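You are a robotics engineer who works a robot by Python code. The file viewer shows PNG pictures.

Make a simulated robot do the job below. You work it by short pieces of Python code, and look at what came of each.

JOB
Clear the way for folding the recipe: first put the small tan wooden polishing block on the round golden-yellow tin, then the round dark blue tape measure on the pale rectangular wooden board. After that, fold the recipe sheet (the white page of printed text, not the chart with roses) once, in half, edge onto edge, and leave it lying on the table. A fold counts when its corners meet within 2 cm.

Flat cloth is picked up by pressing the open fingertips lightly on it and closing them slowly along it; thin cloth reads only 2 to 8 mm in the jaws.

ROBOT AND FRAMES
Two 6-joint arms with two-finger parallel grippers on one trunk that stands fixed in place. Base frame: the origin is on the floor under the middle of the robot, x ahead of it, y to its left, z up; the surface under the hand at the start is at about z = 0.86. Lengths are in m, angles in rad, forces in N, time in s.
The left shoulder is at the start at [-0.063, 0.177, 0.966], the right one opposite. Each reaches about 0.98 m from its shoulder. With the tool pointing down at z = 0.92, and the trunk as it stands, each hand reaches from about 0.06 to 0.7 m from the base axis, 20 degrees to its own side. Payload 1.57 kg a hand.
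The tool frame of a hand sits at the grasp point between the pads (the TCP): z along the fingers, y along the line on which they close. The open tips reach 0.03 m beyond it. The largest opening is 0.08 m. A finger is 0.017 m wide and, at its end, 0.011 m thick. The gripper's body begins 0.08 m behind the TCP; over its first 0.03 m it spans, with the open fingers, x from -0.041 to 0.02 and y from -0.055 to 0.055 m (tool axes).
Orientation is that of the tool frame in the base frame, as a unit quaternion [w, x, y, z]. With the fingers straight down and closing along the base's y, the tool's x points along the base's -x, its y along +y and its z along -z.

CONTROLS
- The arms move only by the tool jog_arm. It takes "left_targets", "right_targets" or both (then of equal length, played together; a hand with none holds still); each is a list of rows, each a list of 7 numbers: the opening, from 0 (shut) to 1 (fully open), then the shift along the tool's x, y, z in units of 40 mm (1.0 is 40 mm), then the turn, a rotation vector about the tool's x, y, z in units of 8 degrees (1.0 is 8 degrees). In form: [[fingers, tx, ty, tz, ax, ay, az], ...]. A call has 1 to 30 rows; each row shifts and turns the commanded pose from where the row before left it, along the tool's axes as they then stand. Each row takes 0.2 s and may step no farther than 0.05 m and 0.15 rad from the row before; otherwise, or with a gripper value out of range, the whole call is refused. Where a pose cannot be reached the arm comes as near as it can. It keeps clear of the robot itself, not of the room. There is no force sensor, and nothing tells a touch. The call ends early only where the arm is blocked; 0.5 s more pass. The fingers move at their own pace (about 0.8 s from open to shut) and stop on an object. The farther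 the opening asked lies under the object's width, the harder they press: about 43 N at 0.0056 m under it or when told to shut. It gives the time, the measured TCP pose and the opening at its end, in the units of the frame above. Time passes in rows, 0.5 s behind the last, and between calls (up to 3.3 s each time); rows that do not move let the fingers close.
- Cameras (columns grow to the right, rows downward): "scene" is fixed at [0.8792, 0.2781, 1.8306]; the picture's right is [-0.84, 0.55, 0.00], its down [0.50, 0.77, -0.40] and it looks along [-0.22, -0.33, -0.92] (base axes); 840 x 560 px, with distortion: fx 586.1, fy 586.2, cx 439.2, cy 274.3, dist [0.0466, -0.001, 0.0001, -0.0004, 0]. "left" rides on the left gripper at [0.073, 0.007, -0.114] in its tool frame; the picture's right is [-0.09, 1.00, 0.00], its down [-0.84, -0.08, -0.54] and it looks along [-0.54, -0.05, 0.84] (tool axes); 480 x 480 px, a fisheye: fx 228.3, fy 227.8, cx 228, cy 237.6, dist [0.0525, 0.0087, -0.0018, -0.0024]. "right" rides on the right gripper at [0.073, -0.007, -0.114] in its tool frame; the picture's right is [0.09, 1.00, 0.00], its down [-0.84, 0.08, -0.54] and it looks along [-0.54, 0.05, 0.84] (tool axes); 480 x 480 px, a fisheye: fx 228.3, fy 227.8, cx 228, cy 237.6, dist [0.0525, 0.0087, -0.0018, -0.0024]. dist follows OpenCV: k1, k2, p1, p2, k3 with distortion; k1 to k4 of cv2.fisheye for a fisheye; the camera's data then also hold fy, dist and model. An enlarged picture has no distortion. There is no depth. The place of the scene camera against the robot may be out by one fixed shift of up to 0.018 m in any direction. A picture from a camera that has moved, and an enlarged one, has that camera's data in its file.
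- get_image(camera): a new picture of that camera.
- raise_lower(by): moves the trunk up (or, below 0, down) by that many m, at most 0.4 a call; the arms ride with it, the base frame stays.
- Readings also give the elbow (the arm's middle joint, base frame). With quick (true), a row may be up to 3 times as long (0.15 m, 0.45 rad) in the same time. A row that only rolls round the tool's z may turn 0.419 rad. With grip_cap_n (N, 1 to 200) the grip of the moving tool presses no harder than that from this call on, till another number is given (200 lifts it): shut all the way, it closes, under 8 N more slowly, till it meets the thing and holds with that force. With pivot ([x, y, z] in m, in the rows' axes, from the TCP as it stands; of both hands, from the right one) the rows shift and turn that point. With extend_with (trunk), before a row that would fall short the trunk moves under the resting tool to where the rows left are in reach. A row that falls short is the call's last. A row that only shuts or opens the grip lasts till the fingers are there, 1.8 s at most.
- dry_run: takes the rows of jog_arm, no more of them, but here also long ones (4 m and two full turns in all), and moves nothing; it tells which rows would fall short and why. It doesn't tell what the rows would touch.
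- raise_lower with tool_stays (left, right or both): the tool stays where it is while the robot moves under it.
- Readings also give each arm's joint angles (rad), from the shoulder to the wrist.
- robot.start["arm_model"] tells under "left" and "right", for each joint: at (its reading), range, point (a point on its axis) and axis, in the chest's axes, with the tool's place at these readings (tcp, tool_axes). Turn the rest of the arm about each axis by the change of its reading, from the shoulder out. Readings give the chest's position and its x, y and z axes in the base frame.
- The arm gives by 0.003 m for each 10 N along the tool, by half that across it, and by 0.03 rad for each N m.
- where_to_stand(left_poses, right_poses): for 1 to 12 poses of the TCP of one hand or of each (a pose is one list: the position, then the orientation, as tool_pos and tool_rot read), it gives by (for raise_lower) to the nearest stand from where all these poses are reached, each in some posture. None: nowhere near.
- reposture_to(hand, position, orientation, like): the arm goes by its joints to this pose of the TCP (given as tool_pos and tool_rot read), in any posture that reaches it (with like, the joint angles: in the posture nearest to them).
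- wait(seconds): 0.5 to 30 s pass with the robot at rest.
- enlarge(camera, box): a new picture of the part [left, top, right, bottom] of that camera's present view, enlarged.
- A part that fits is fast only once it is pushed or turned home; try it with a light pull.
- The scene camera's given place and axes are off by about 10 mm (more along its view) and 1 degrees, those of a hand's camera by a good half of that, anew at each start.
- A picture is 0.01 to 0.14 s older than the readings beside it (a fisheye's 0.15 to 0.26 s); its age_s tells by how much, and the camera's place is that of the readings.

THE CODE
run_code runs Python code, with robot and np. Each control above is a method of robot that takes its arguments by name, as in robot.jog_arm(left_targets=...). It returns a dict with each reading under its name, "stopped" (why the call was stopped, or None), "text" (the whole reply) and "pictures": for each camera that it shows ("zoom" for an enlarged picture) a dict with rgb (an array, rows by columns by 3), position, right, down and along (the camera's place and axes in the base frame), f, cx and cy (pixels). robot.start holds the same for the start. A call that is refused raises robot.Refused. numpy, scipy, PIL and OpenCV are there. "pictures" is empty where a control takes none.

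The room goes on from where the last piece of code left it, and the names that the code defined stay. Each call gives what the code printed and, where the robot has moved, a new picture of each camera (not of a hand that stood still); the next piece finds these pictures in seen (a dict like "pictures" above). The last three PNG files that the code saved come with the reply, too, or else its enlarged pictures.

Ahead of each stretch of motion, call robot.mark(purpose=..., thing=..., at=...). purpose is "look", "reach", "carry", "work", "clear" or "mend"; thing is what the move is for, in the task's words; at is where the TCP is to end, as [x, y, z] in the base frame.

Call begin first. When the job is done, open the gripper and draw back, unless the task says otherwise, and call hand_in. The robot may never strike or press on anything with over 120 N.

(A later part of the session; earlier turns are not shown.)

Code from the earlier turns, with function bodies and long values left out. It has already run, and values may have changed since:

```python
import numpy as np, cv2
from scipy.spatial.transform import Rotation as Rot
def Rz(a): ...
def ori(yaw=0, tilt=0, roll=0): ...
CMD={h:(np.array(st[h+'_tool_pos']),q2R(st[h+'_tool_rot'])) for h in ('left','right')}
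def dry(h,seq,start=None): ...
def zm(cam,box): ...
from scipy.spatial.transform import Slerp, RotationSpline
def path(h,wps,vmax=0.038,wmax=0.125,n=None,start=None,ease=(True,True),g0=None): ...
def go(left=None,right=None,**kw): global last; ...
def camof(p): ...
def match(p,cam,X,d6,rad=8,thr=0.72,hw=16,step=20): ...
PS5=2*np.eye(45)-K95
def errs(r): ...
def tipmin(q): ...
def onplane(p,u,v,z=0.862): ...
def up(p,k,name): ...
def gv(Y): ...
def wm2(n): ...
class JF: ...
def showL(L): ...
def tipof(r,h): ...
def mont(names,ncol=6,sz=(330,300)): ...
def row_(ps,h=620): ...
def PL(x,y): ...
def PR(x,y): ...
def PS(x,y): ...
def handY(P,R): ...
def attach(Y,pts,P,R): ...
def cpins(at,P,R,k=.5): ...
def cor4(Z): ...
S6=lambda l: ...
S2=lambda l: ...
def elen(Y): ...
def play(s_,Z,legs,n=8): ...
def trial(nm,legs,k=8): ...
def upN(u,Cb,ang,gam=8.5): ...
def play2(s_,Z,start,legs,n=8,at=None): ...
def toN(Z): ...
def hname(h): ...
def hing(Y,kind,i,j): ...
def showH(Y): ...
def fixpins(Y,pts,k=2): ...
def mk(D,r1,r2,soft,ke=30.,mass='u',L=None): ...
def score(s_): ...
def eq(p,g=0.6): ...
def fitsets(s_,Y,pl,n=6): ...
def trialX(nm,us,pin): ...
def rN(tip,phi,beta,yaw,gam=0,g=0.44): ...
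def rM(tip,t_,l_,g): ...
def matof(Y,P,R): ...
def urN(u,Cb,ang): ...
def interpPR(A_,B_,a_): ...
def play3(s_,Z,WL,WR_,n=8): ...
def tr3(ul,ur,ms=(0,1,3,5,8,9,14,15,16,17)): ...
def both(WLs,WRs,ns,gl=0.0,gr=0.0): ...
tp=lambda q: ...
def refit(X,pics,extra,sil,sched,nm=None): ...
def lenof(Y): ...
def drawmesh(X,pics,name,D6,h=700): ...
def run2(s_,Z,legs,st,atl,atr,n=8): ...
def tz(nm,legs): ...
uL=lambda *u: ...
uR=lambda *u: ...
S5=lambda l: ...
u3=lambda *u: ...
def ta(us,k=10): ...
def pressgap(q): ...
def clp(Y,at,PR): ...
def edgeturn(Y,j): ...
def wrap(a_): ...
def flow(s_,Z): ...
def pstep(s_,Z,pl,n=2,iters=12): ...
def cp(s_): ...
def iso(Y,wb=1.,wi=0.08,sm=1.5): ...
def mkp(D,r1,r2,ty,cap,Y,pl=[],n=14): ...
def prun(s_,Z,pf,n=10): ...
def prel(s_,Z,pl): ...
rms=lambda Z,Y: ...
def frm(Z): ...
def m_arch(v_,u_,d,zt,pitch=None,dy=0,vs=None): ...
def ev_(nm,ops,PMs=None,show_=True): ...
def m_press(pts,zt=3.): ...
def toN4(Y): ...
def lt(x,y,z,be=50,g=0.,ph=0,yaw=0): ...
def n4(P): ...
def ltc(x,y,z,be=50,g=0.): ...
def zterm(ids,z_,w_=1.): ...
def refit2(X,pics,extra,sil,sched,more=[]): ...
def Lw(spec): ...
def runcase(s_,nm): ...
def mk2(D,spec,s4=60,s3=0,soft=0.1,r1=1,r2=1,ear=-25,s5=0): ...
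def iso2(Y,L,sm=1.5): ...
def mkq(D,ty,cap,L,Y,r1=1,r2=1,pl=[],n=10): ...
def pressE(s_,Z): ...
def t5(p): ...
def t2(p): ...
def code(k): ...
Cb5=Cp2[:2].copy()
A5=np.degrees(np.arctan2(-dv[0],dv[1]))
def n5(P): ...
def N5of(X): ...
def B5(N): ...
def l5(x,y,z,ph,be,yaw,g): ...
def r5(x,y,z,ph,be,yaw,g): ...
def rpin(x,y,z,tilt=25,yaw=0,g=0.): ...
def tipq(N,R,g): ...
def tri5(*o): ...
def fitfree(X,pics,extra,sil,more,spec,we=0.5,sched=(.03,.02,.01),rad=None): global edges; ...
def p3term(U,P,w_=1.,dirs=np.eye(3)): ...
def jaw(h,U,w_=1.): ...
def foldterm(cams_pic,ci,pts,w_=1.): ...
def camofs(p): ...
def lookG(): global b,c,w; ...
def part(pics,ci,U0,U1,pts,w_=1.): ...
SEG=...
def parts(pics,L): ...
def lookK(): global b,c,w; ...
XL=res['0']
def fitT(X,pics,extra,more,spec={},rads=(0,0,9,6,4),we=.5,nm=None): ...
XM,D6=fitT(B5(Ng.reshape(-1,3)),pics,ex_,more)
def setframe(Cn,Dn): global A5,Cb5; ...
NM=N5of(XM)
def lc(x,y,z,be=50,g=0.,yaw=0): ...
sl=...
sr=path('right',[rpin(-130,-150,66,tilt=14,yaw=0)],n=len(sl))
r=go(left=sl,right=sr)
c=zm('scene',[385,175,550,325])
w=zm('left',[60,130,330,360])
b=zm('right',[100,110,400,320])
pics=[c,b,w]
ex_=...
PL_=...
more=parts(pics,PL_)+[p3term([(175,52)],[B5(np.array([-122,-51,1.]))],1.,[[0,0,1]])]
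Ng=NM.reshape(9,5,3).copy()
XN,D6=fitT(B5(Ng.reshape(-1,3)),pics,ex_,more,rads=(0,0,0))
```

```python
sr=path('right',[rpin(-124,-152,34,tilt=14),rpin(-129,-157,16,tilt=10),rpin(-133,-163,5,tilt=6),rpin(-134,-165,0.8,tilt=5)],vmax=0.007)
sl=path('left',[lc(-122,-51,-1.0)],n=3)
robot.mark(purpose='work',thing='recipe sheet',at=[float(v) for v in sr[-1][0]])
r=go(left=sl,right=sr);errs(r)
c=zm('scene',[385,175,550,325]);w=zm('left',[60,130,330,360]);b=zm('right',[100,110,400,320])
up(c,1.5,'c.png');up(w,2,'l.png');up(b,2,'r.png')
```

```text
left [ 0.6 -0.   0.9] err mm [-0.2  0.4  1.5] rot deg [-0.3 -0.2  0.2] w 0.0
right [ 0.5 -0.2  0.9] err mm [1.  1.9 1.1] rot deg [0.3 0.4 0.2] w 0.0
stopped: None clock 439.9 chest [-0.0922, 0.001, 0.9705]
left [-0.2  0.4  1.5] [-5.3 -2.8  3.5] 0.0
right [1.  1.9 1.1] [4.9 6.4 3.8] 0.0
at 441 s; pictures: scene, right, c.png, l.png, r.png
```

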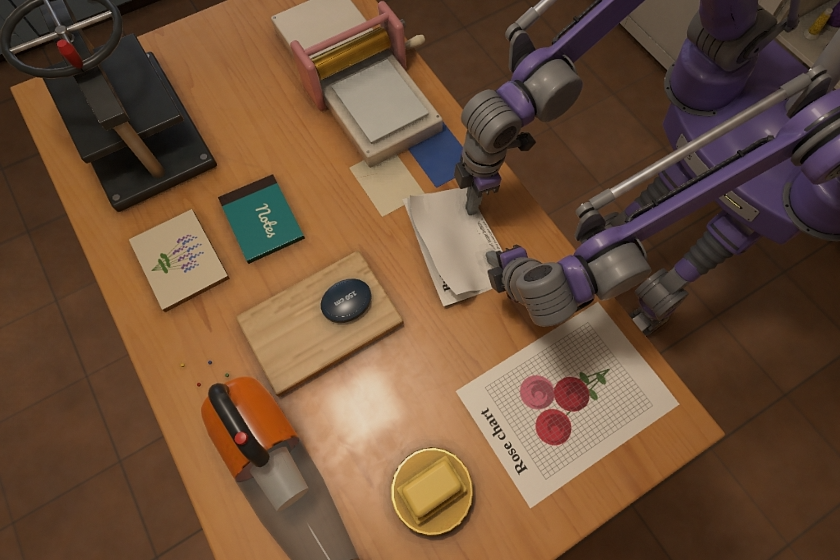

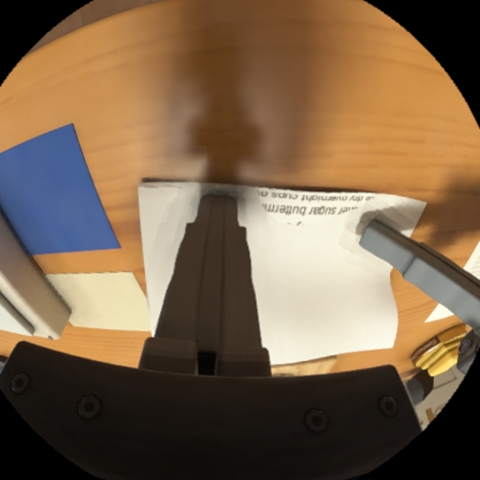

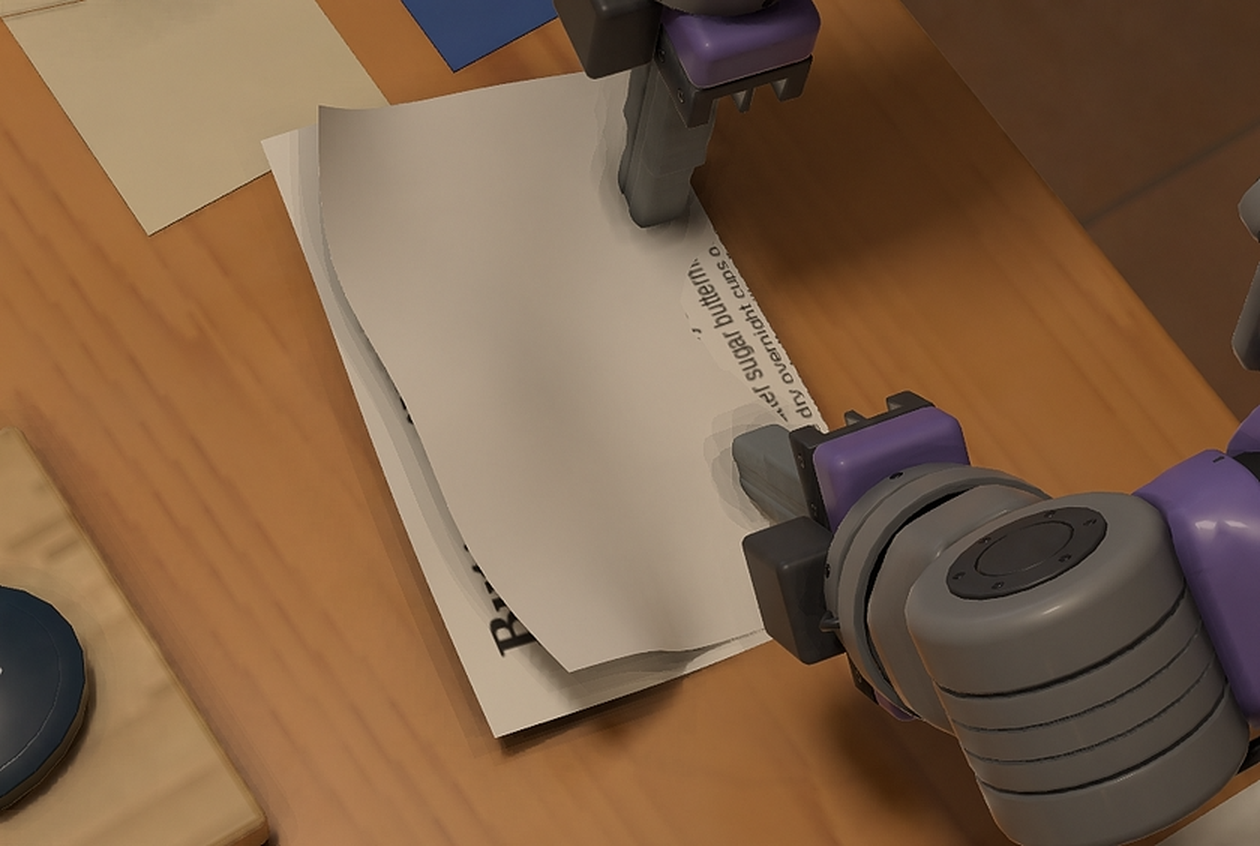

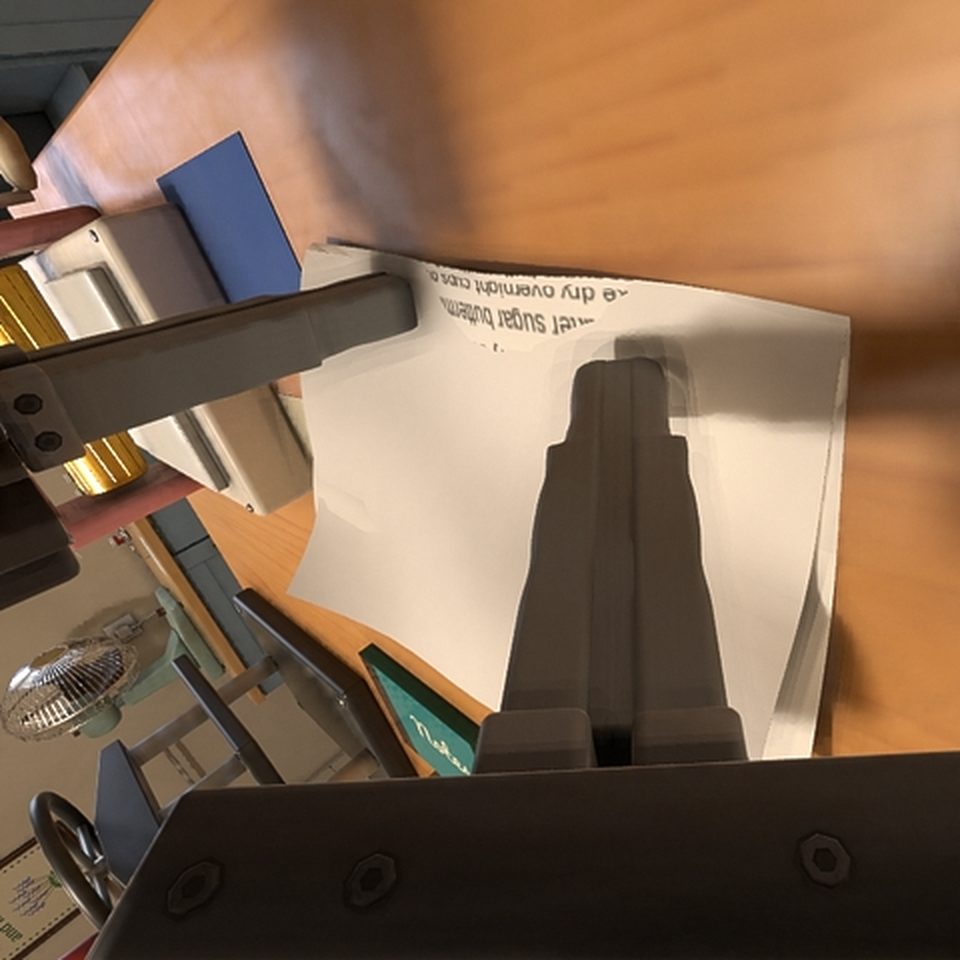

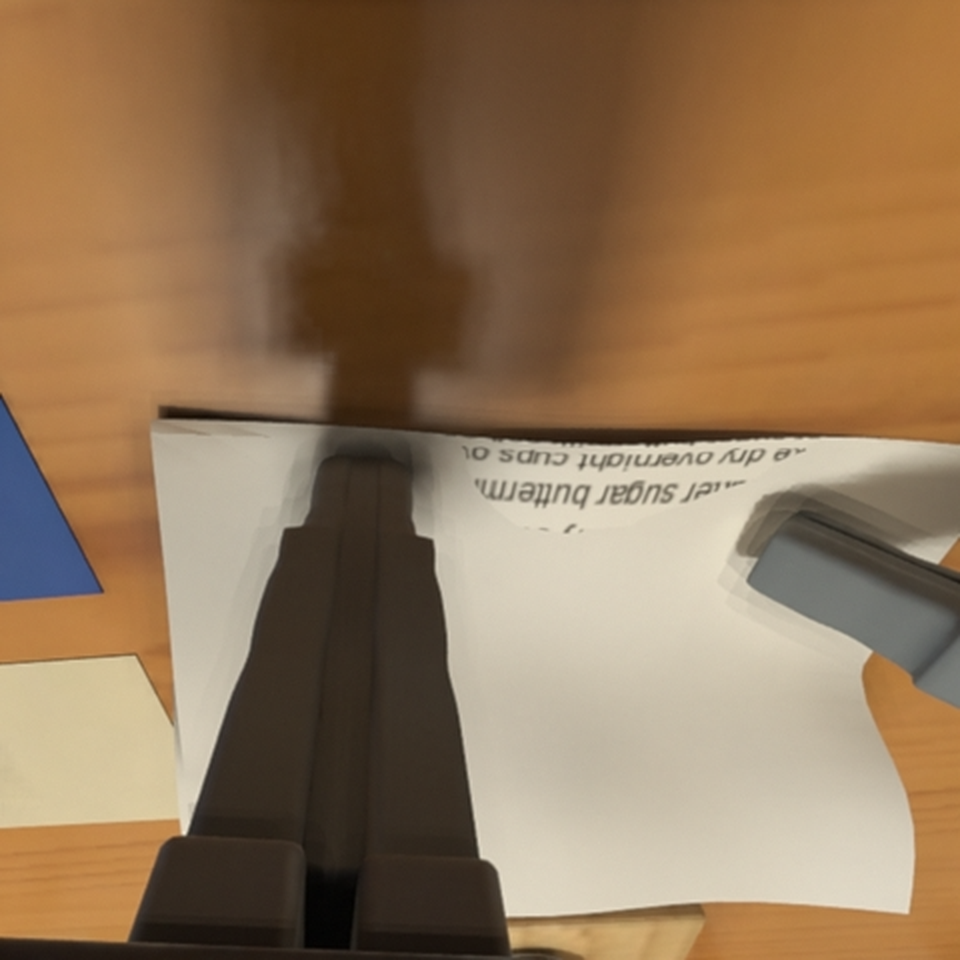

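```python
np.set_printoptions(precision=0,suppress=True,linewidth=220)
KO=(c,b,w);pics=[c,b,w]
print('A',tri5((c,*t5((319,106))),(w,*t2((288,595)))),'B',tri5((c,*t5((568,671))),(b,*t2((909,913)))))
ex_=[(0,np.array([[297,0],[0,210.],[0,0],[297,210]]),S5([(568,671),(261,141),(496,738),(319,106)]),2),
(2,np.array([[148.5,0],[148.5,210],[297,210]]),S2([(849,317),(306,248),(288,595)]),2),(1,np.array([[297,0],[148.5,210]]),S2([(909,913),(152,425)]),2)]
PL_=[(0,'N',S5([(321,190),(332,270),(365,335),(405,400),(440,490),(475,565),(520,625)]),1.5),
(0,'Lu',S5([(600,663),(650,651),(700,648),(762,630)]),2),(0,'Ll',S5([(560,717),(660,682),(760,645)]),1.5),(0,'F',S5([(290,220),(340,350),(400,500),(460,650)]),1.5),
(0,'Ru',S5([(370,109),(440,96),(510,82),(580,72)]),1.5),(0,'Rl',S5([(300,127)]),1.5),
(2,'V',S2([(780,302),(700,287),(620,277),(530,273),(430,261)]),1),(2,'Lu',S2([(838,400),(826,490),(812,570),(793,650),(770,730)]),1.5),(2,'Ll',S2([(848,400),(842,500),(830,640),(818,740)]),1.5),
(2,'Ru',S2([(302,400),(313,470),(315,520),(303,560)]),1),(2,'N',S2([(340,612),(400,640),(450,675),(495,708)]),1),
(1,'V',S2([(930,443),(830,437),(700,441),(560,441),(440,432),(300,423)]),1),(1,'Lu',S2([(866,660),(868,705),(895,770),(912,830)]),1),(1,'N',S2([(520,916),(620,908),(720,905),(820,910)]),1),(1,'Ru',S2([(158,500),(166,600),(176,720)]),.7)]
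more=parts(pics,PL_)+[p3term([(175,52),(122,52),(165,160),(132,160)],[B5(np.array([-122,-51,z_])) for z_ in (1,0,1.5,0)],1.,[[0,0,1]])]
Ng=N5of(XN).reshape(9,5,3).copy()
for j in range(5):
    for i in range(9):
        d=abs(i-4);a_=np.radians(20 if i<4 else 30);s_=max(d-1,0)*37.;Ng[i,j]=[-151+1.2*j+37*min(d,1)+s_*np.cos(a_),-5-52*j,s_*np.sin(a_)+(i>4)*2]
XO,D6=fitT(B5(Ng.reshape(-1,3)),pics,ex_,more,rads=(0,0,0))
print(N5of(XO).reshape(9,15));showH(XO);np.set_printoptions(precision=1,suppress=True,linewidth=220);showL(elen(XO));print(gv(XO),D6)
```

```text
A (array([ -23., -195.,   69.]), array([2., 2.])) B (array([-29.,   2.,  53.]), array([1., 1.]))
[] 66.6 [ 6.  6.  0.  1.  1.  0.  0.  0.  0.  1.  2.  0.  0.  0.  1.  0.  1.  0.  0. 14.  0. 15. 15.]
[[  -7.    1.   13.   -6.  -51.   20.   -6. -103.   29.   -5. -155.   36.   -6. -207.   43.]
 [ -43.   -1.    6.  -42.  -53.   10.  -40. -105.   17.  -42. -155.   31.  -43. -206.   44.]
 [ -80.   -2.    3.  -78.  -55.    3.  -75. -107.    5.  -74. -159.   14.  -75. -209.   27.]
 [-117.   -4.    1. -115.  -57.    0. -112. -109.    0. -108. -161.   -0. -107. -212.    9.]
 [-153.   -7.    1. -152.  -59.   -1. -148. -111.    8. -145. -161.   -1. -144. -210.    8.]
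 [-115.   -6.    3. -116.  -58.    2. -111. -109.   -1. -108. -160.    3. -110. -208.   20.]
 [ -77.   -9.    1.  -83.  -57.   20.  -74. -106.    6.  -72. -158.   13.  -79. -204.   37.]
 [ -58.   -3.   33.  -46.  -52.   26.  -41. -103.   24.  -38. -155.   29.  -42. -206.   41.]
 [ -28.    2.   52.  -14.  -48.   45.  -17.  -99.   52.   -9. -150.   50.  -22. -195.   69.]]
0 lat  lon [ 5.  2. -9.] dia [-6. -5. 14. 13.]
1 lat [ 10.   8. -10. -31.] lon [ 7. 15.  6.] dia [ -7.  -9. -13.   1.]
2 lat [ 8. 13. 21.  6.] lon [ 3.  9. 17.] dia [ -2.  -3. -18. -10.]
3 lat [ 5.  6. 34. 29.] lon [  2. -10.  20.] dia [ -2.  17. -17.  -1.]
4 lat [ 178.  164. -165.  176.] lon [-11.   8.  -6.] dia [ -1.  20. -23. -17.]
5 lat [  6. -43.  -5.   4.] lon [ 26. -20. -13.] dia [-39.  23.  -7. -18.]
6 lat [-33.   2. -14.   4.] lon [  7. -10. -26.] dia [ 60. -25.   4.  25.]
7 lat [-23.  -2. -23. -31.] lon [-10.   6. -21.] dia [  2. -22.  16. -26.]
8 lat  lon  dia 
diag dir {np.int64(-1)}
0 lat [-0.2 -0.2 -0.1 -0.1] | lon [-0.2 -0.2 -0.3 -0.1 -0.2] | dia [-0.2 -0.1 -0.2 -0.5]
1 lat [-0.1 -0.2 -0.3 -0. ] | lon [-0.1 -0.1 -0.2 -0.3 -0.2] | dia [-0.3 -0.3 -0.2 -0.1]
2 lat [ 0.1 -0.1 -0.2 -0.3] | lon [-0.2  0.1 -0.2 -0.2 -0.4] | dia [-0.5 -0.2 -0.3  0. ]
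3 lat [ 0.2 -0.5 -0.4 -0.5] | lon [-0.5  0.3 -0.4 -0.3 -0.4] | dia [-1.1 -0.2 -0.1 -0.2]
4 lat [-0.1  0.2 -1.3 -2.7] | lon [ 1.1 -0.4  0.7  0.5 -1.1] | dia [ 0.2 -1.9 -1.9 -1.8]
5 lat [-1.2 -1.1 -1.5 -1. ] | lon [ 1.5  0.2  0.8  0.1 -0.9] | dia [-1.9 -2.3 -1.1 -0.8]
6 lat [-0.4 -0.8 -0.3  0. ] | lon [ 0.   0.3  0.5 -0.1 -0.4] | dia [-2.7 -0.6 -0.4 -0.4]
7 lat [-0.8 -1.3 -0.5 -0.2] | lon [-1.5  0.5 -0.1 -0.3 -1.3] | dia [-1.2  0.7  0.   1.1]
8 lat [-0.1 -0.6 -1.  -1.2] | lon  | dia 
(array([-21.8,   1.7,  38.8]), array([-16.5,  11.2,  26.3])) [[ 0.1  0.4  0.1  0.4 -0.2 -0.1]
 [-0.8 -0.3  0.7 -2.2 -0.   0. ]
 [-0.8  2.2 -2.1 -1.1  1.4  1.1]]
at 441 s; pictures: none, as the robot has not moved
```

```python
sr=path('right',[rpin(-133,-164,12,tilt=6),rpin(-131,-163,34,tilt=10),rpin(-135,-165,66,tilt=16)],n=12)
sl=path('left',[lc(-121,-51,11),lc(-119,-47,34),lc(-112,-10,66,44)],n=12)
robot.mark(purpose='clear',thing='recipe sheet',at=[float(v) for v in sr[-1][0]])
r=go(left=sl,right=sr);errs(r)
c=zm('scene',[385,175,550,325]);w=zm('left',[100,130,330,360]);b=zm('right',[120,110,400,320])
up(c,1.5,'c.png');up(w,2,'l.png');up(b,2,'r.png')
```

```text
left [0.6 0.  1. ] err mm [0.7 0.5 0.3] rot deg [ 0.4 -0.1  0.1] w 0.0
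right [ 0.5 -0.2  1. ] err mm [0.3 2.8 0.5] rot deg [ 0.1  0.3 -0. ] w 0.0
stopped: None clock 443.7 chest [-0.0921, 0.001, 0.9705]
left [0.7 0.5 0.3] [ 6.6 -2.1  1. ] 0.0
right [0.3 2.8 0.5] [ 1.5  5.  -0. ] 0.0
at 444 s; pictures: scene, right, left, c.png, l.png, r.png
```

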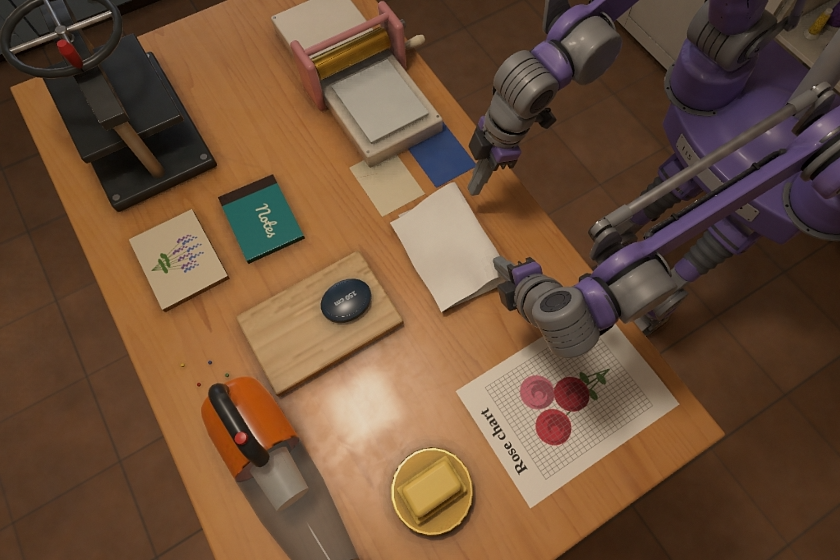

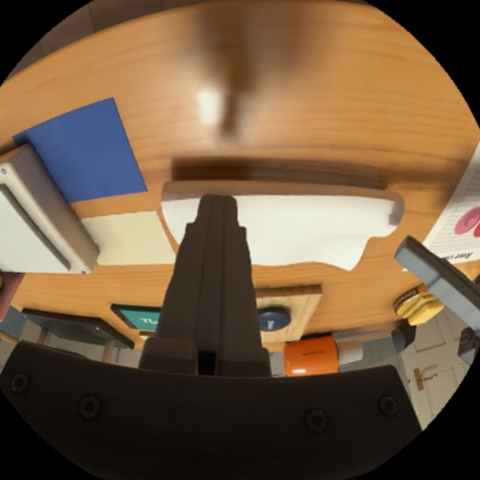

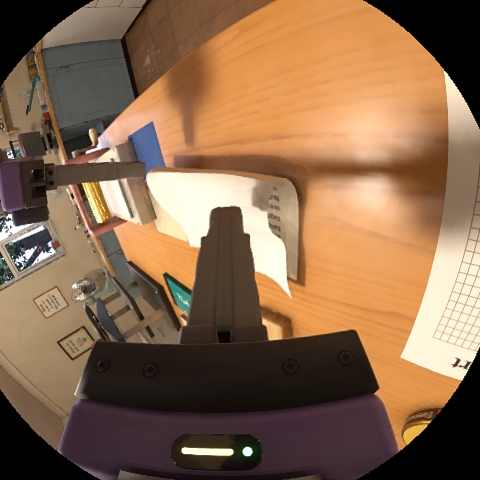

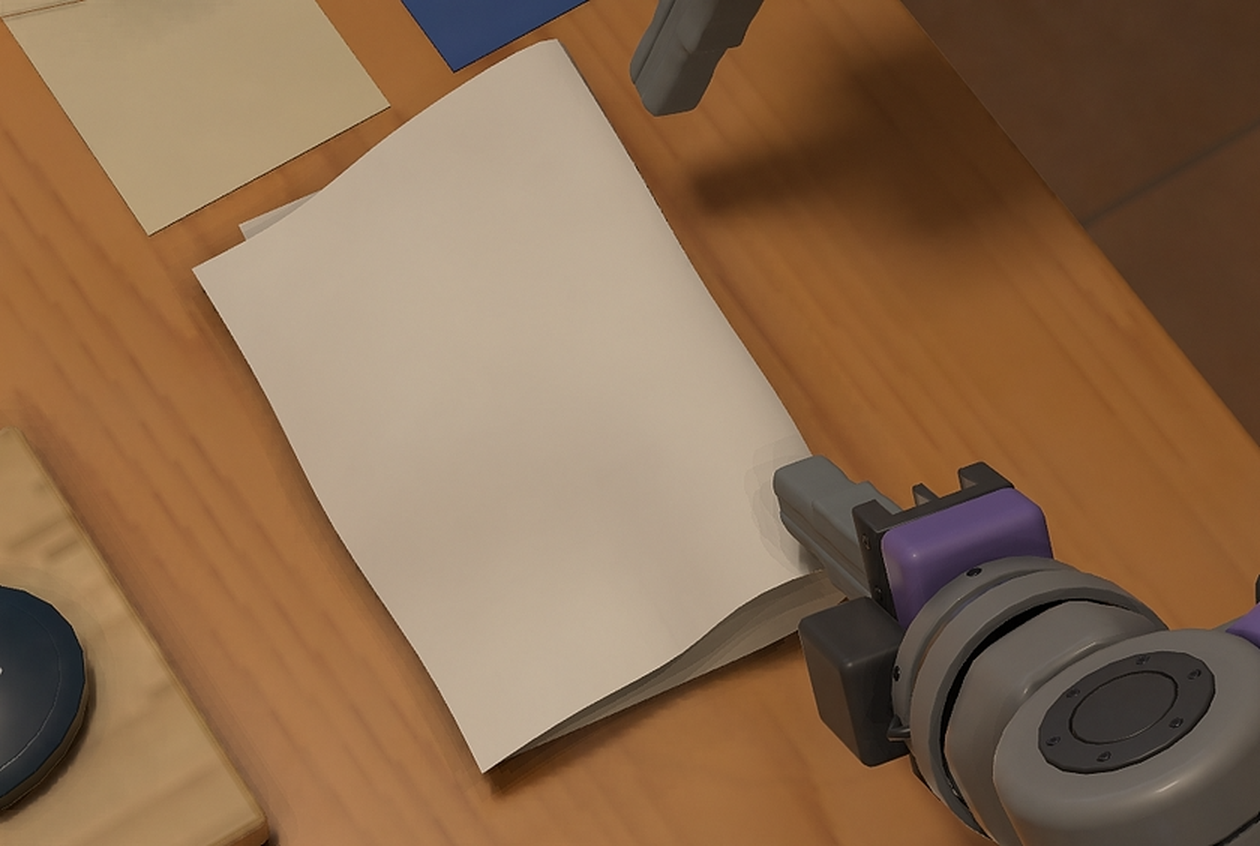

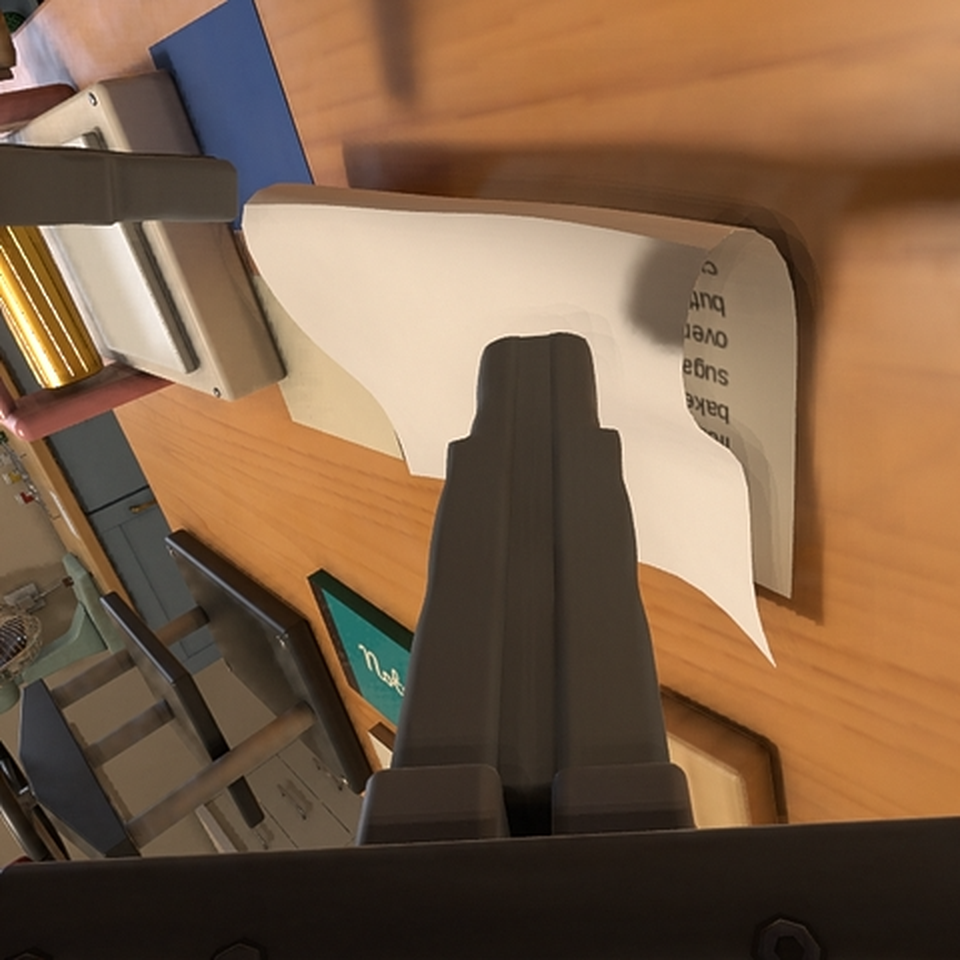

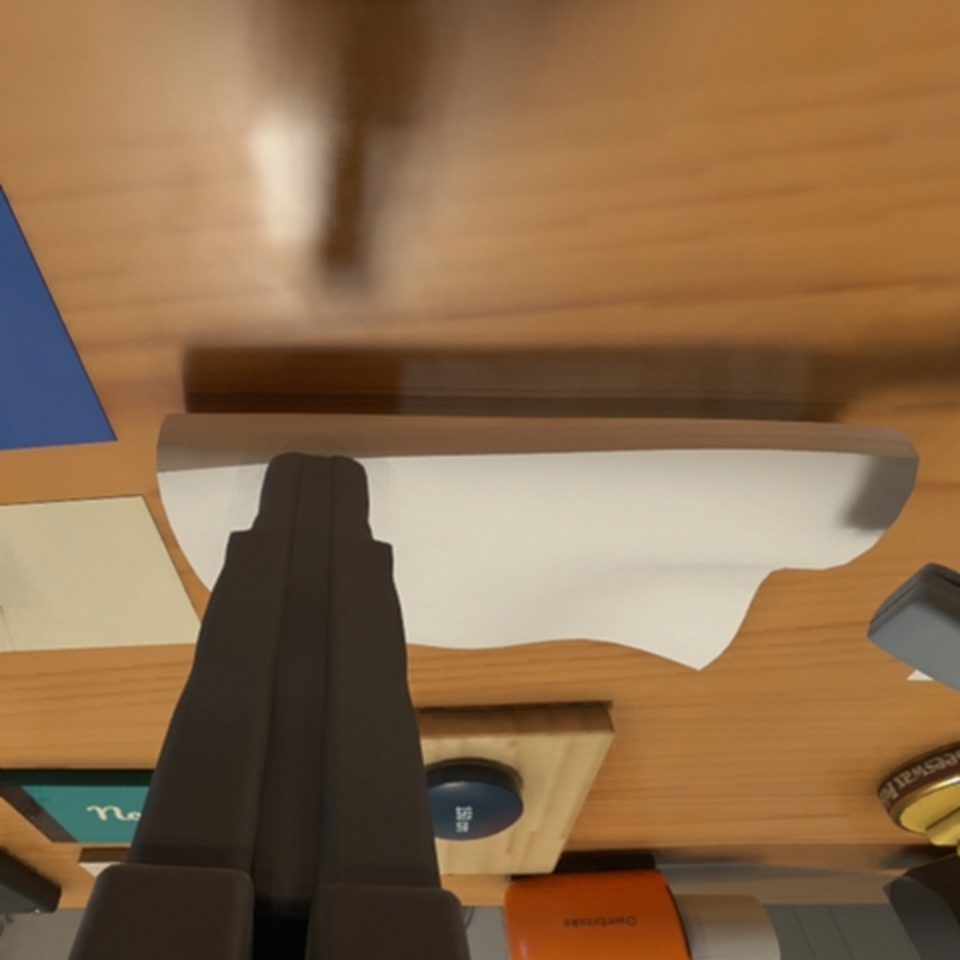

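```python
np.set_printoptions(precision=0,suppress=True,linewidth=220)
KP=(c,b,w);pics=[c,b,w]
print('A',tri5((c,*t5((191,269))),(w,*t2((411,475)))),'B',tri5((c,*t5((484,773))),(b,*t2((700,671))),(w,*t2((776,668)))),'C',n5(onplane(w,*t2((791,598)),0.861)),'D',n5(onplane(c,*t5((238,224)),0.861)))
ex_=[(0,np.array([[297,0],[0,210.],[297,210]]),S5([(484,773),(238,224),(191,269)]),2),
(2,np.array([[297,0],[0,0.],[297,210],[148.5,210]]),S2([(776,668),(791,598),(411,475),(244,205)]),2),(1,np.array([[297,0],[148.5,210],[148.5,0]]),S2([(700,671),(157,472),(917,459)]),2)]
PL_=[(0,'N',S5([(230,335),(270,405),(310,485),(360,570),(410,642),(450,710)]),1.5),
(0,'Lu',S5([(540,735),(610,693),(670,660),(720,622),(770,590),(815,571)]),2),(0,'Ll',S5([(560,735),(660,695),(780,640)]),1.5),
(0,'Ru',S5([(250,237),(320,190),(390,133),(460,85),(520,50)]),1.5),(0,'Rl',S5([(280,206)]),1.5),
(2,'V',S2([(300,204),(400,210),(520,218),(620,229),(700,244)]),.7),(2,'Lu',S2([(695,280),(685,340),(685,400),(700,430),(735,455),(748,510),(752,580),(760,625)]),1.5),(2,'Ll',S2([(775,245),(793,290),(797,380),(794,500)]),1.5),
(2,'Ru',S2([(250,250),(285,305),(330,355),(375,398),(398,440)]),1),(2,'N',S2([(440,480),(645,565),(690,583),(735,620)]),1),
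(1,'V',S2([(220,467),(400,457),(560,453),(700,451),(830,450)]),.7),(1,'Lu',S2([(908,500),(880,540),(840,566),(775,571),(750,605),(730,645)]),1),(1,'N',S2([(420,646),(480,648),(570,639),(640,648)]),1),(1,'Ru',S2([(168,520),(185,555),(205,587)]),.7),(1,'Rl',S2([(165,420),(159,445)]),.7),(1,'Ll',S2([(900,432),(912,443)]),.7)]
more=parts(pics,PL_)+[zterm([0,1,2,3,4,5,6,7,8,9,10,11,12,13,14],861.,.3)]
Ng=NM.reshape(9,5,3).copy();Ng[4,:,2]=[38,38,40,42,44];Ng[4,:,0]=[-126,-124,-122,-119,-116];Ng[5,:,2]=[42,35,32,28,35];Ng[5:,:,0]+=[14,12,10,8,8];Ng[6,:,2]=[25,25,20,14,20];Ng[7,:,2]=[20,10,15,8,8];Ng[8,:,2]=[22,5,8,3,10];Ng[6:,:,1]-=8;Ng[3,:,2]=5
XP_,D6=fitT(B5(Ng.reshape(-1,3)),pics,ex_,more,rads=(0,0,0))
print(N5of(XP_).reshape(9,15));showH(XP_);np.set_printoptions(precision=1,suppress=True,linewidth=220);showL(elen(XP_));print(gv(XP_),D6)
```

```text
A (array([  26., -187.,   12.]), array([0., 0.])) B (array([ 2., 12., 21.]), array([1., 2., 1.])) C [-7.  4.  0.] D [   5. -204.    0.]
[] 39.7 [ 0.  0.  1.  0.  0.  1.  0.  0.  1.  2.  0.  0.  0.  0.  0.  0.  1.  0.  1.  0. 10.  0. 15.  5.]
[[  -6.    3.   -1.   -3.  -49.   -0.    0. -101.    0.    3. -153.    0.    5. -205.   -1.]
 [ -42.    2.    0.  -40.  -51.   -0.  -37. -103.   -0.  -34. -155.   -0.  -32. -208.    0.]
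 [ -79.   -0.    2.  -77.  -53.    0.  -74. -105.   -0.  -71. -157.   -0.  -69. -210.   -0.]
 [-116.   -3.    6. -113.  -55.    7. -108. -107.   12. -106. -159.   11. -104. -211.   11.]
 [-130.   -3.   39. -129.  -55.   40. -123. -107.   46. -116. -158.   46. -109. -208.   48.]
 [ -93.   -3.   48.  -92.  -54.   46.  -93. -102.   25.  -85. -154.   28.  -74. -202.   46.]
 [ -68.   -1.   22.  -57.  -51.   33.  -58.  -99.   11.  -50. -150.   17.  -41. -199.   31.]
 [ -33.    6.   29.  -32.  -41.    8.  -22.  -93.    9.  -14. -142.   22.  -10. -194.   14.]
 [   2.   12.   21.    4.  -35.    4.   15.  -86.   10.   18. -137.    4.   26. -188.   12.]]
0 lat  lon [ 0.  0. -1.] dia [-2. -0.  0.  1.]
1 lat [ 2.  0. -0. -1.] lon [2. 0. 0.] dia [-3. -1. -0.  0.]
2 lat [ 7. 11. 19. 18.] lon [-1. -6.  1.] dia [ 4. 10. -2.  1.]
3 lat [56. 46. 49. 56.] lon [ 5. -6. -4.] dia [-2.  2.  9.  9.]
4 lat [101. 105. 140. 128.] lon [ -7. -25.   2.] dia [  7.  52.  -6. -33.]
5 lat [ 55. -15.  -8.  13.] lon [ 39. -30. -14.] dia [-32.   2.  -6.  10.]
6 lat [-32.  25. -13. -32.] lon [ 3. -6. -1.] dia [ 67. -50. -13.  42.]
7 lat [-31.   4.   5.   2.] lon [-22.  -7.   0.] dia [ -7. -11.  39. -31.]
8 lat  lon  dia 
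diag dir {np.int64(-1)}
0 lat [-0.2 -0.3 -0.3 -0.5] | lon [-0.2 -0.1 -0.2 -0.1 -0.4] | dia [-0.3 -0.2 -0.4 -0.9]
1 lat [-0.3 -0.3 -0.1  0.1] | lon [-0.2 -0.2 -0.3 -0.3 -0.2] | dia [-0.1 -0.3 -0.6 -0.5]
2 lat [ 0.2 -0.1 -0.  -0.1] | lon [-0.   0.  -0.4 -0.3 -0.3] | dia [-0.7 -0.4 -0.6 -0.2]
3 lat [-0.1 -0.3 -0.8 -0.7] | lon [-1.5  0.  -0.1 -0.5 -0.3] | dia [-0.7 -1.3 -0.  -0. ]
4 lat [-0.6  0.4 -1.7 -2. ] | lon [ 1.3  0.3 -0.3 -0.2 -1. ] | dia [-0.1 -2.6 -0.5 -1.5]
5 lat [-0.9  0.3 -0.4 -0.1] | lon [-0.7 -0.2  0.1 -0.3 -1.1] | dia [-1.3 -1.4 -1.1 -0.2]
6 lat [ 0.1 -0.3 -0.3 -0.5] | lon [-0.7 -0.2  0.  -0.2 -1. ] | dia [-1.7 -1.  -0.4 -0.3]
7 lat [-0.7  0.  -0.7 -0.3] | lon [-1.2 -0.7  0.5 -0.4 -0.5] | dia [-0.1 -1.3  0.1 -0.4]
8 lat [-1.9 -0.4 -0.7 -0.6] | lon  | dia 
(array([ 7.6,  8.3, 21.4]), array([22.3, 16.1, 12.4])) [[-0.   0.2  0.   0.1 -0.1  0. ]
 [-1.5 -1.   1.  -1.1  0.8 -0.8]
 [-0.1  0.1 -0.8 -0.1  0.2  0.6]]
at 444 s; pictures: none, as the robot has not moved
```

```python
NP_=N5of(XP_);setframe(NP_[0],NP_[4]);NP_=N5of(XP_);np.set_printoptions(precision=0,suppress=True,linewidth=220);print(NP_.reshape(9,15)[3:])
np.set_printoptions(precision=2,suppress=True,linewidth=220)
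def two(h,x,y,z,tilt=25,yaw=0,pitch=0,g=1.):
    """open fingertips along the sheet's x; (x,y,z) = midpoint of the two touching edges; pitch>0 raises the rear one"""
    R=ori(A5+yaw+(90 if h=='right' else -90),tilt);ax=Rz(A5+yaw)@np.array([0,1.,0]);R=Rot.from_rotvec(ax*np.radians(pitch)).as_matrix()@R
    return (B5(np.array([x,y,z],float))/1000-R@np.array([0.0085,0,0.03]),R,g)
def tips(q): return [n5(q[0]+q[1]@[0.0085,s_*(q[2]*0.04+0.0055),0.03]) for s_ in(-1,1)]
print(last["left joints allow a turn about the tool's z of"] if "left joints allow a turn about the tool's z of" in last else [k for k in last if 'allow' in k])
ql=two('left',-62,-36,66,28,12);qr=two('right',-60,-168,76,25,-6);print(tips(ql),tips(qr))
sl=path('left',[ql],vmax=0.014,wmax=0.125);sr=path('right',[qr],n=len(sl))
print(len(sl),dry('left',sl)['text'],dry('right',sr)['text'],min(tipmin(q) for q in sl),min(tipmin(q) for q in sr),min(pressgap(q) for q in sr))
print(dry('left',[two('left',-78,-36,1,28,12)],start=None)['text'],dry('right',[two('right',-78,-170,1,25,-6)])['text'])
```

```text
frame [689.1 -16. ] -8.20683533344213
[[-111.   -1.    6. -110.  -53.    7. -108. -105.   12. -109. -157.   11. -109. -209.   11.]
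 [-125.   -0.   39. -126.  -52.   40. -123. -105.   46. -119. -155.   46. -114. -206.   48.]
 [ -87.   -2.   48.  -89.  -53.   46.  -93. -101.   25.  -87. -153.   28.  -79. -201.   46.]
 [ -62.   -1.   22.  -54.  -52.   33.  -58.  -99.   11.  -52. -151.   17.  -46. -201.   31.]
 [ -27.    4.   29.  -29.  -43.    8.  -21.  -95.    9.  -15. -145.   22.  -14. -197.   14.]
 [   8.    8.   21.    7.  -39.    4.   16.  -90.   10.   16. -142.    4.   22. -193.   12.]]
[2.618, -3.142]
[array([-106.51,  -45.46,   66.  ]), array([-17.49, -26.54,  66.  ])] [array([ -14.75, -172.76,   76.  ]), array([-105.25, -163.24,   76.  ])]
14 every row is in reach every row is in reach 0.9150637258044928 0.9272476856472404 0.12906500696490697
every row is in reach every row is in reach
at 444 s; pictures: scene
```

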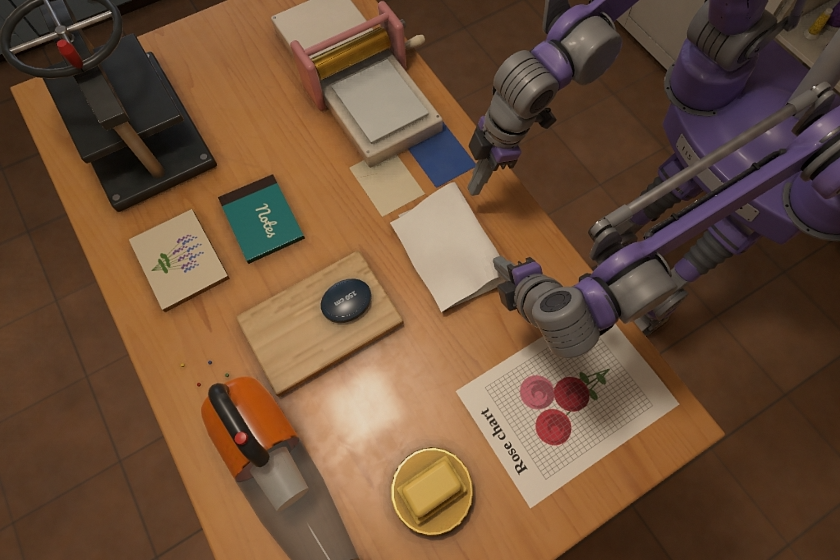

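```python
WL=[two('left',-62,-36,70,28,12)];WRr=[two('right',-56,-168,70,25,-6)]
Rm_=Slerp([0,1],Rot.from_matrix([CMD['left'][1],WL[0][1]]))(0.5).as_matrix()
sl=path('left',[tipq((-84,-24,86),Rm_,0.6)]+WL,n=14);sr=path('right',WRr,n=14)
sl+=path('left',[two('left',-62,-36,46,28,12),two('left',-70,-37,26,28,12),two('left',-77,-37.5,10,28,12),two('left',-81,-37.5,1.0,28,12)],start=sl[-1][:2],g0=1.,n=14)
sr+=path('right',[two('right',-56,-168,44,25,-6),two('right',-67,-169,26,25,-6),two('right',-76,-170,10,25,-6),two('right',-81,-171,1.0,25,-6)],start=sr[-1][:2],g0=1.,n=14)
print(min(tipmin(q) for q in sl[:14]),dry('left',sl)['text'],dry('right',sr)['text'])
robot.mark(purpose='work',thing='recipe sheet',at=[float(v) for v in sr[-1][0]])
r=go(left=sl,right=sr);errs(r)
def lookQ():
    global c,w,b
    c=zm('scene',[385,175,550,325]);w=zm('left',[60,60,400,330]);b=zm('right',[60,60,400,330])
    up(c,1.5,'c.png');up(w,2,'l.png');up(b,2,'r.png')
lookQ()
```

```text
0.9272852301195109 every row is in reach every row is in reach
left [ 0.6  -0.04  0.89] err mm [ 0.4 -0.8 -0.1] rot deg [-0.01  0.35  0.29] w 0.0801
right [ 0.58 -0.18  0.89] err mm [1.2 0.3 0.5] rot deg [ 0.15  0.25 -0.14] w 0.0779
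stopped: None clock 449.8 chest [-0.0923, 0.001, 0.9705]
left [ 0.4 -0.8 -0.1] [-0.1  6.1  5.1] 0.0801
right [1.2 0.3 0.5] [ 2.6  4.3 -2.4] 0.0779
at 450 s; pictures: scene, right, left, c.png, l.png, r.png
```

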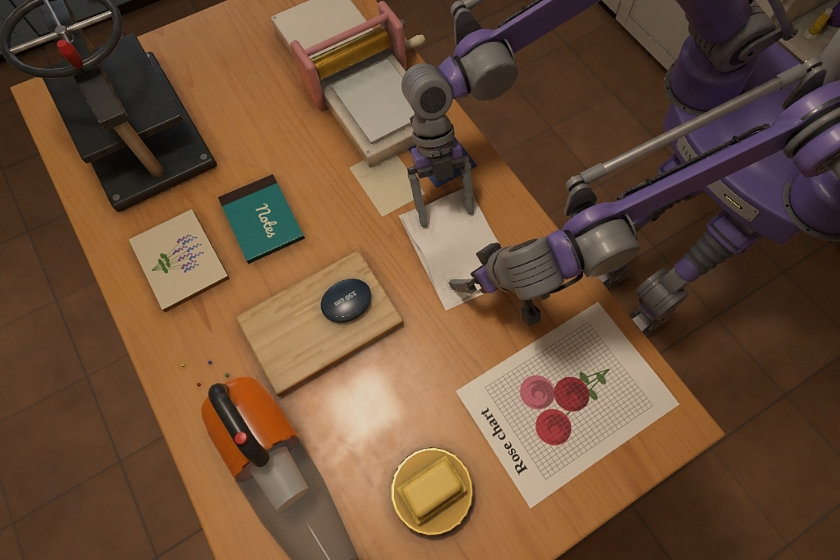

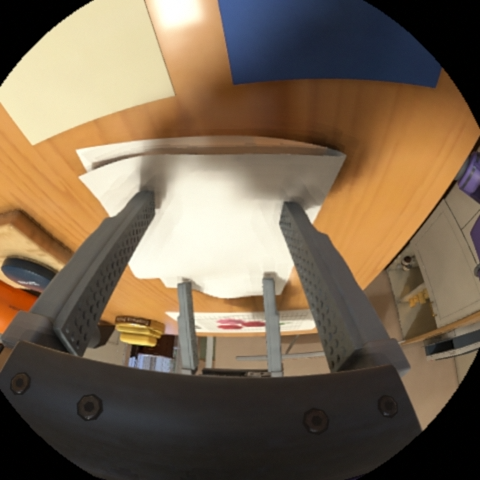

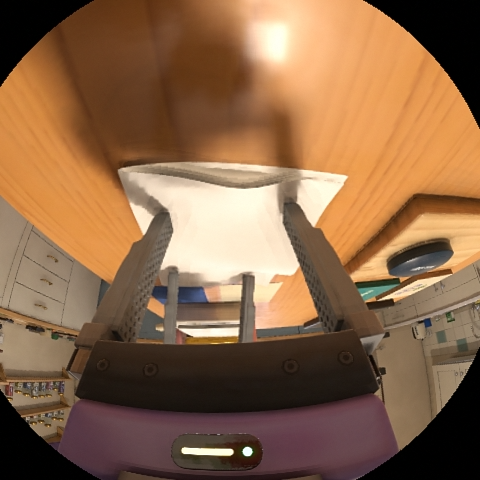

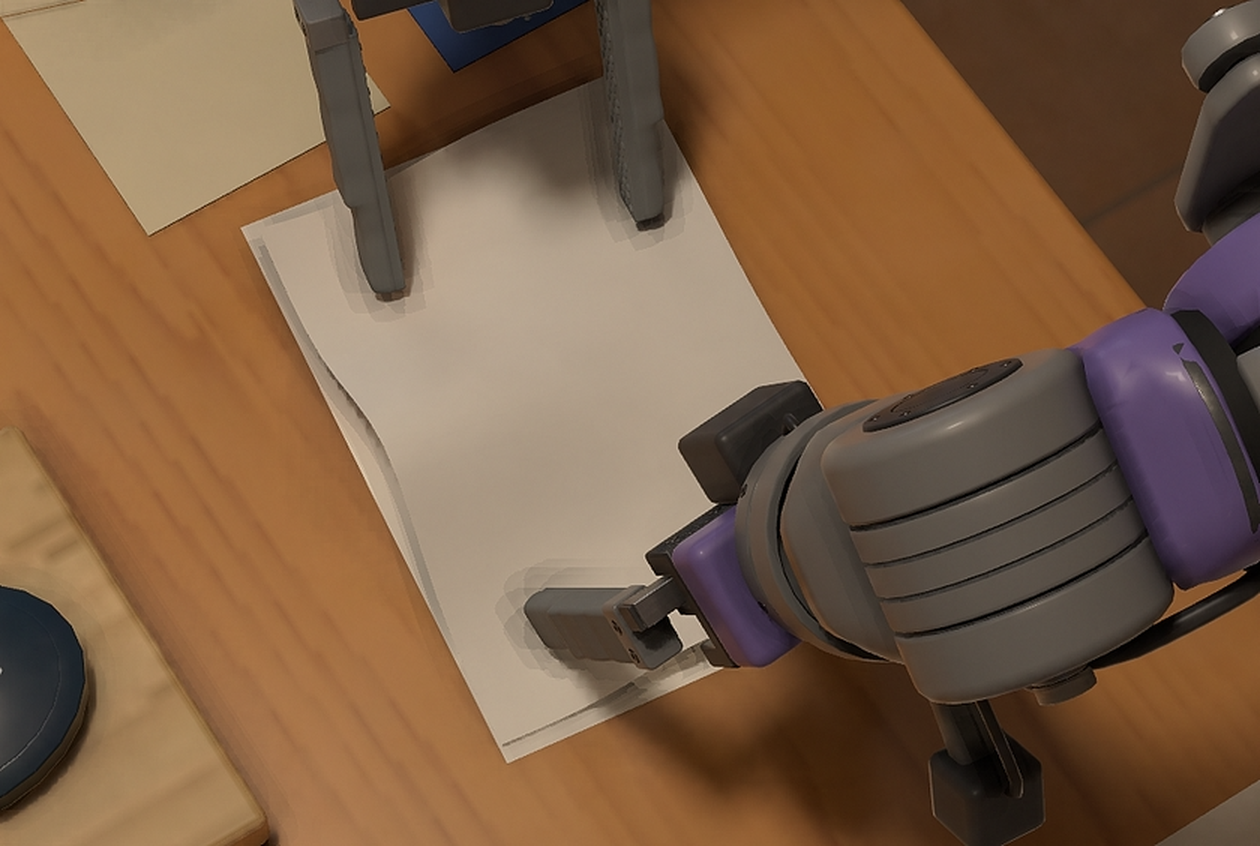

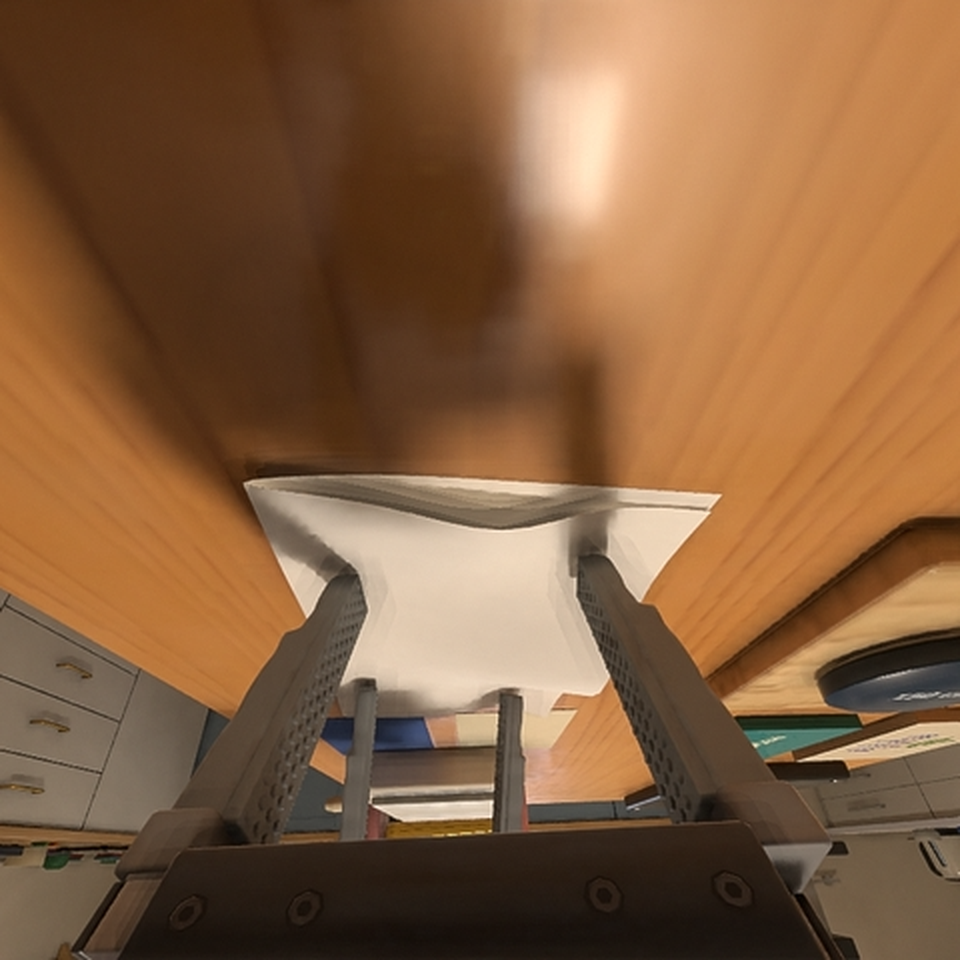

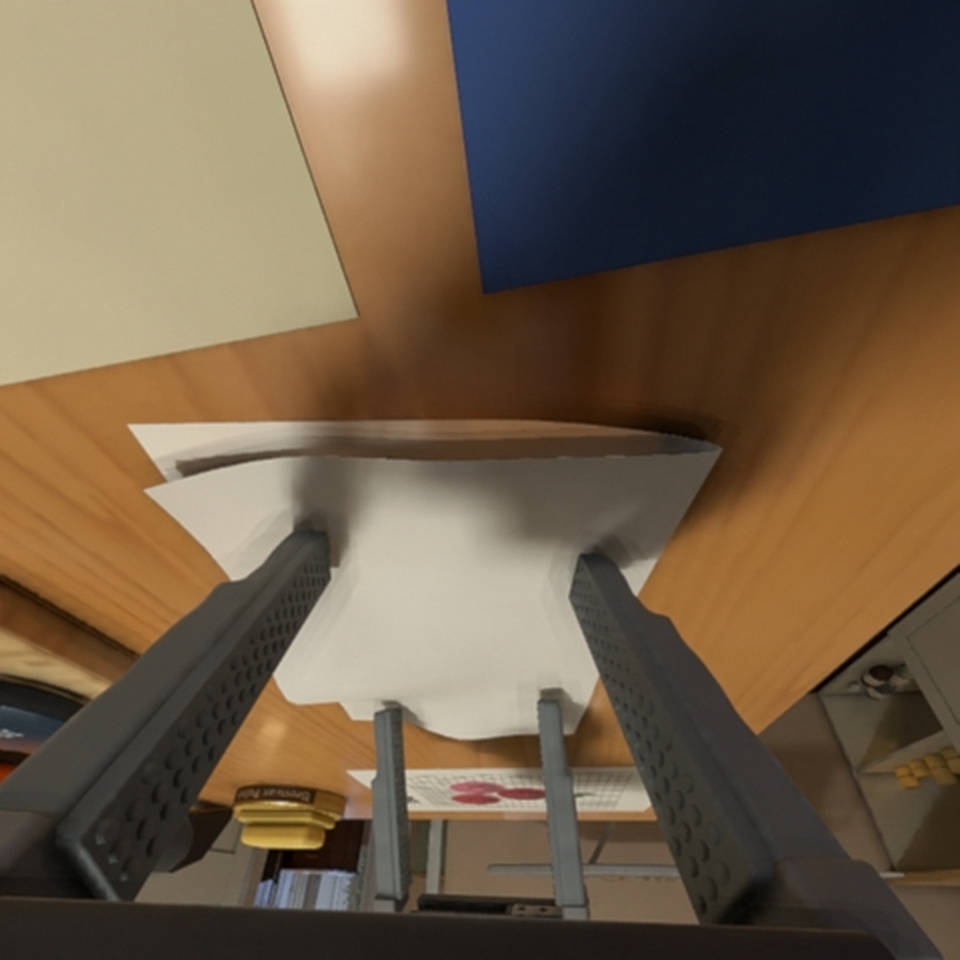

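```python
KQ=(c,b,w)
def tipped(h,q0,pitch,yaw,dz=0.,dx=0.,g=1.):
    P,R=q0[:2];s_=max((-1,1),key=lambda s:n5(P+R@[0,s*0.05,0])[0]);pt=np.array([0.0085,s_*0.050,0.03]);E_=P+R@pt+Rz(A5)@[dx/1000,0,dz/1000]
    R2=Rot.from_rotvec(Rz(A5+yaw)@np.array([0,1.,0])*np.radians(pitch)).as_matrix()@R;return (E_-R2@pt,R2,g)
QL0=CMD['left'];QR0=CMD['right']
aa=[2,6,11,16,21,25,28,30]
sl=[tipped('left',QL0,a_,12,-1.5-0.02*a_) for a_ in aa];sr=[tipped('right',QR0,a_,-6,-1.5-0.02*a_) for a_ in aa]
print(tips(sl[-1]),tips(sr[-1]),dry('left',sl)['text'],dry('right',sr)['text'])
robot.mark(purpose='clear',thing='recipe sheet',at=[float(v) for v in sr[-1][0]])
r=go(left=sl,right=sr);errs(r)
lookQ()
```

```text
[array([-112.99,  -44.3 ,   46.65]), array([-35.9 , -27.91,   1.15])] [array([ -35.15, -175.82,    1.15]), array([-113.53, -167.58,   46.65])] left hand would fall short: row 6, 7 (row 6: the arm is stretched; short by 0.004 m and 0.07 rad; no clear posture reaches the last pose from here; it does with the tool turned by [0.157, -0.454, 0.209] rad about the base axes; with extend_with the robot looks for a place from which the rows are in reach) every row is in reach
left [ 0.62 -0.03  0.91] err mm [-7.8  0.6 -4.8] rot deg [  0.77 -10.73   0.34] w 0.08
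right [ 0.6  -0.18  0.91] err mm [-4.9  1.4 -1.9] rot deg [-1.28 -4.68 -0.16] w 0.0778
stopped: None clock 451.4 chest [-0.0922, 0.001, 0.9705]
left [-7.8  0.6 -4.8] [  13.5 -187.3    5.9] 0.08
right [-4.9  1.4 -1.9] [-22.4 -81.6  -2.8] 0.0778
at 451 s; pictures: scene, right, left, c.png, l.png, r.png
```

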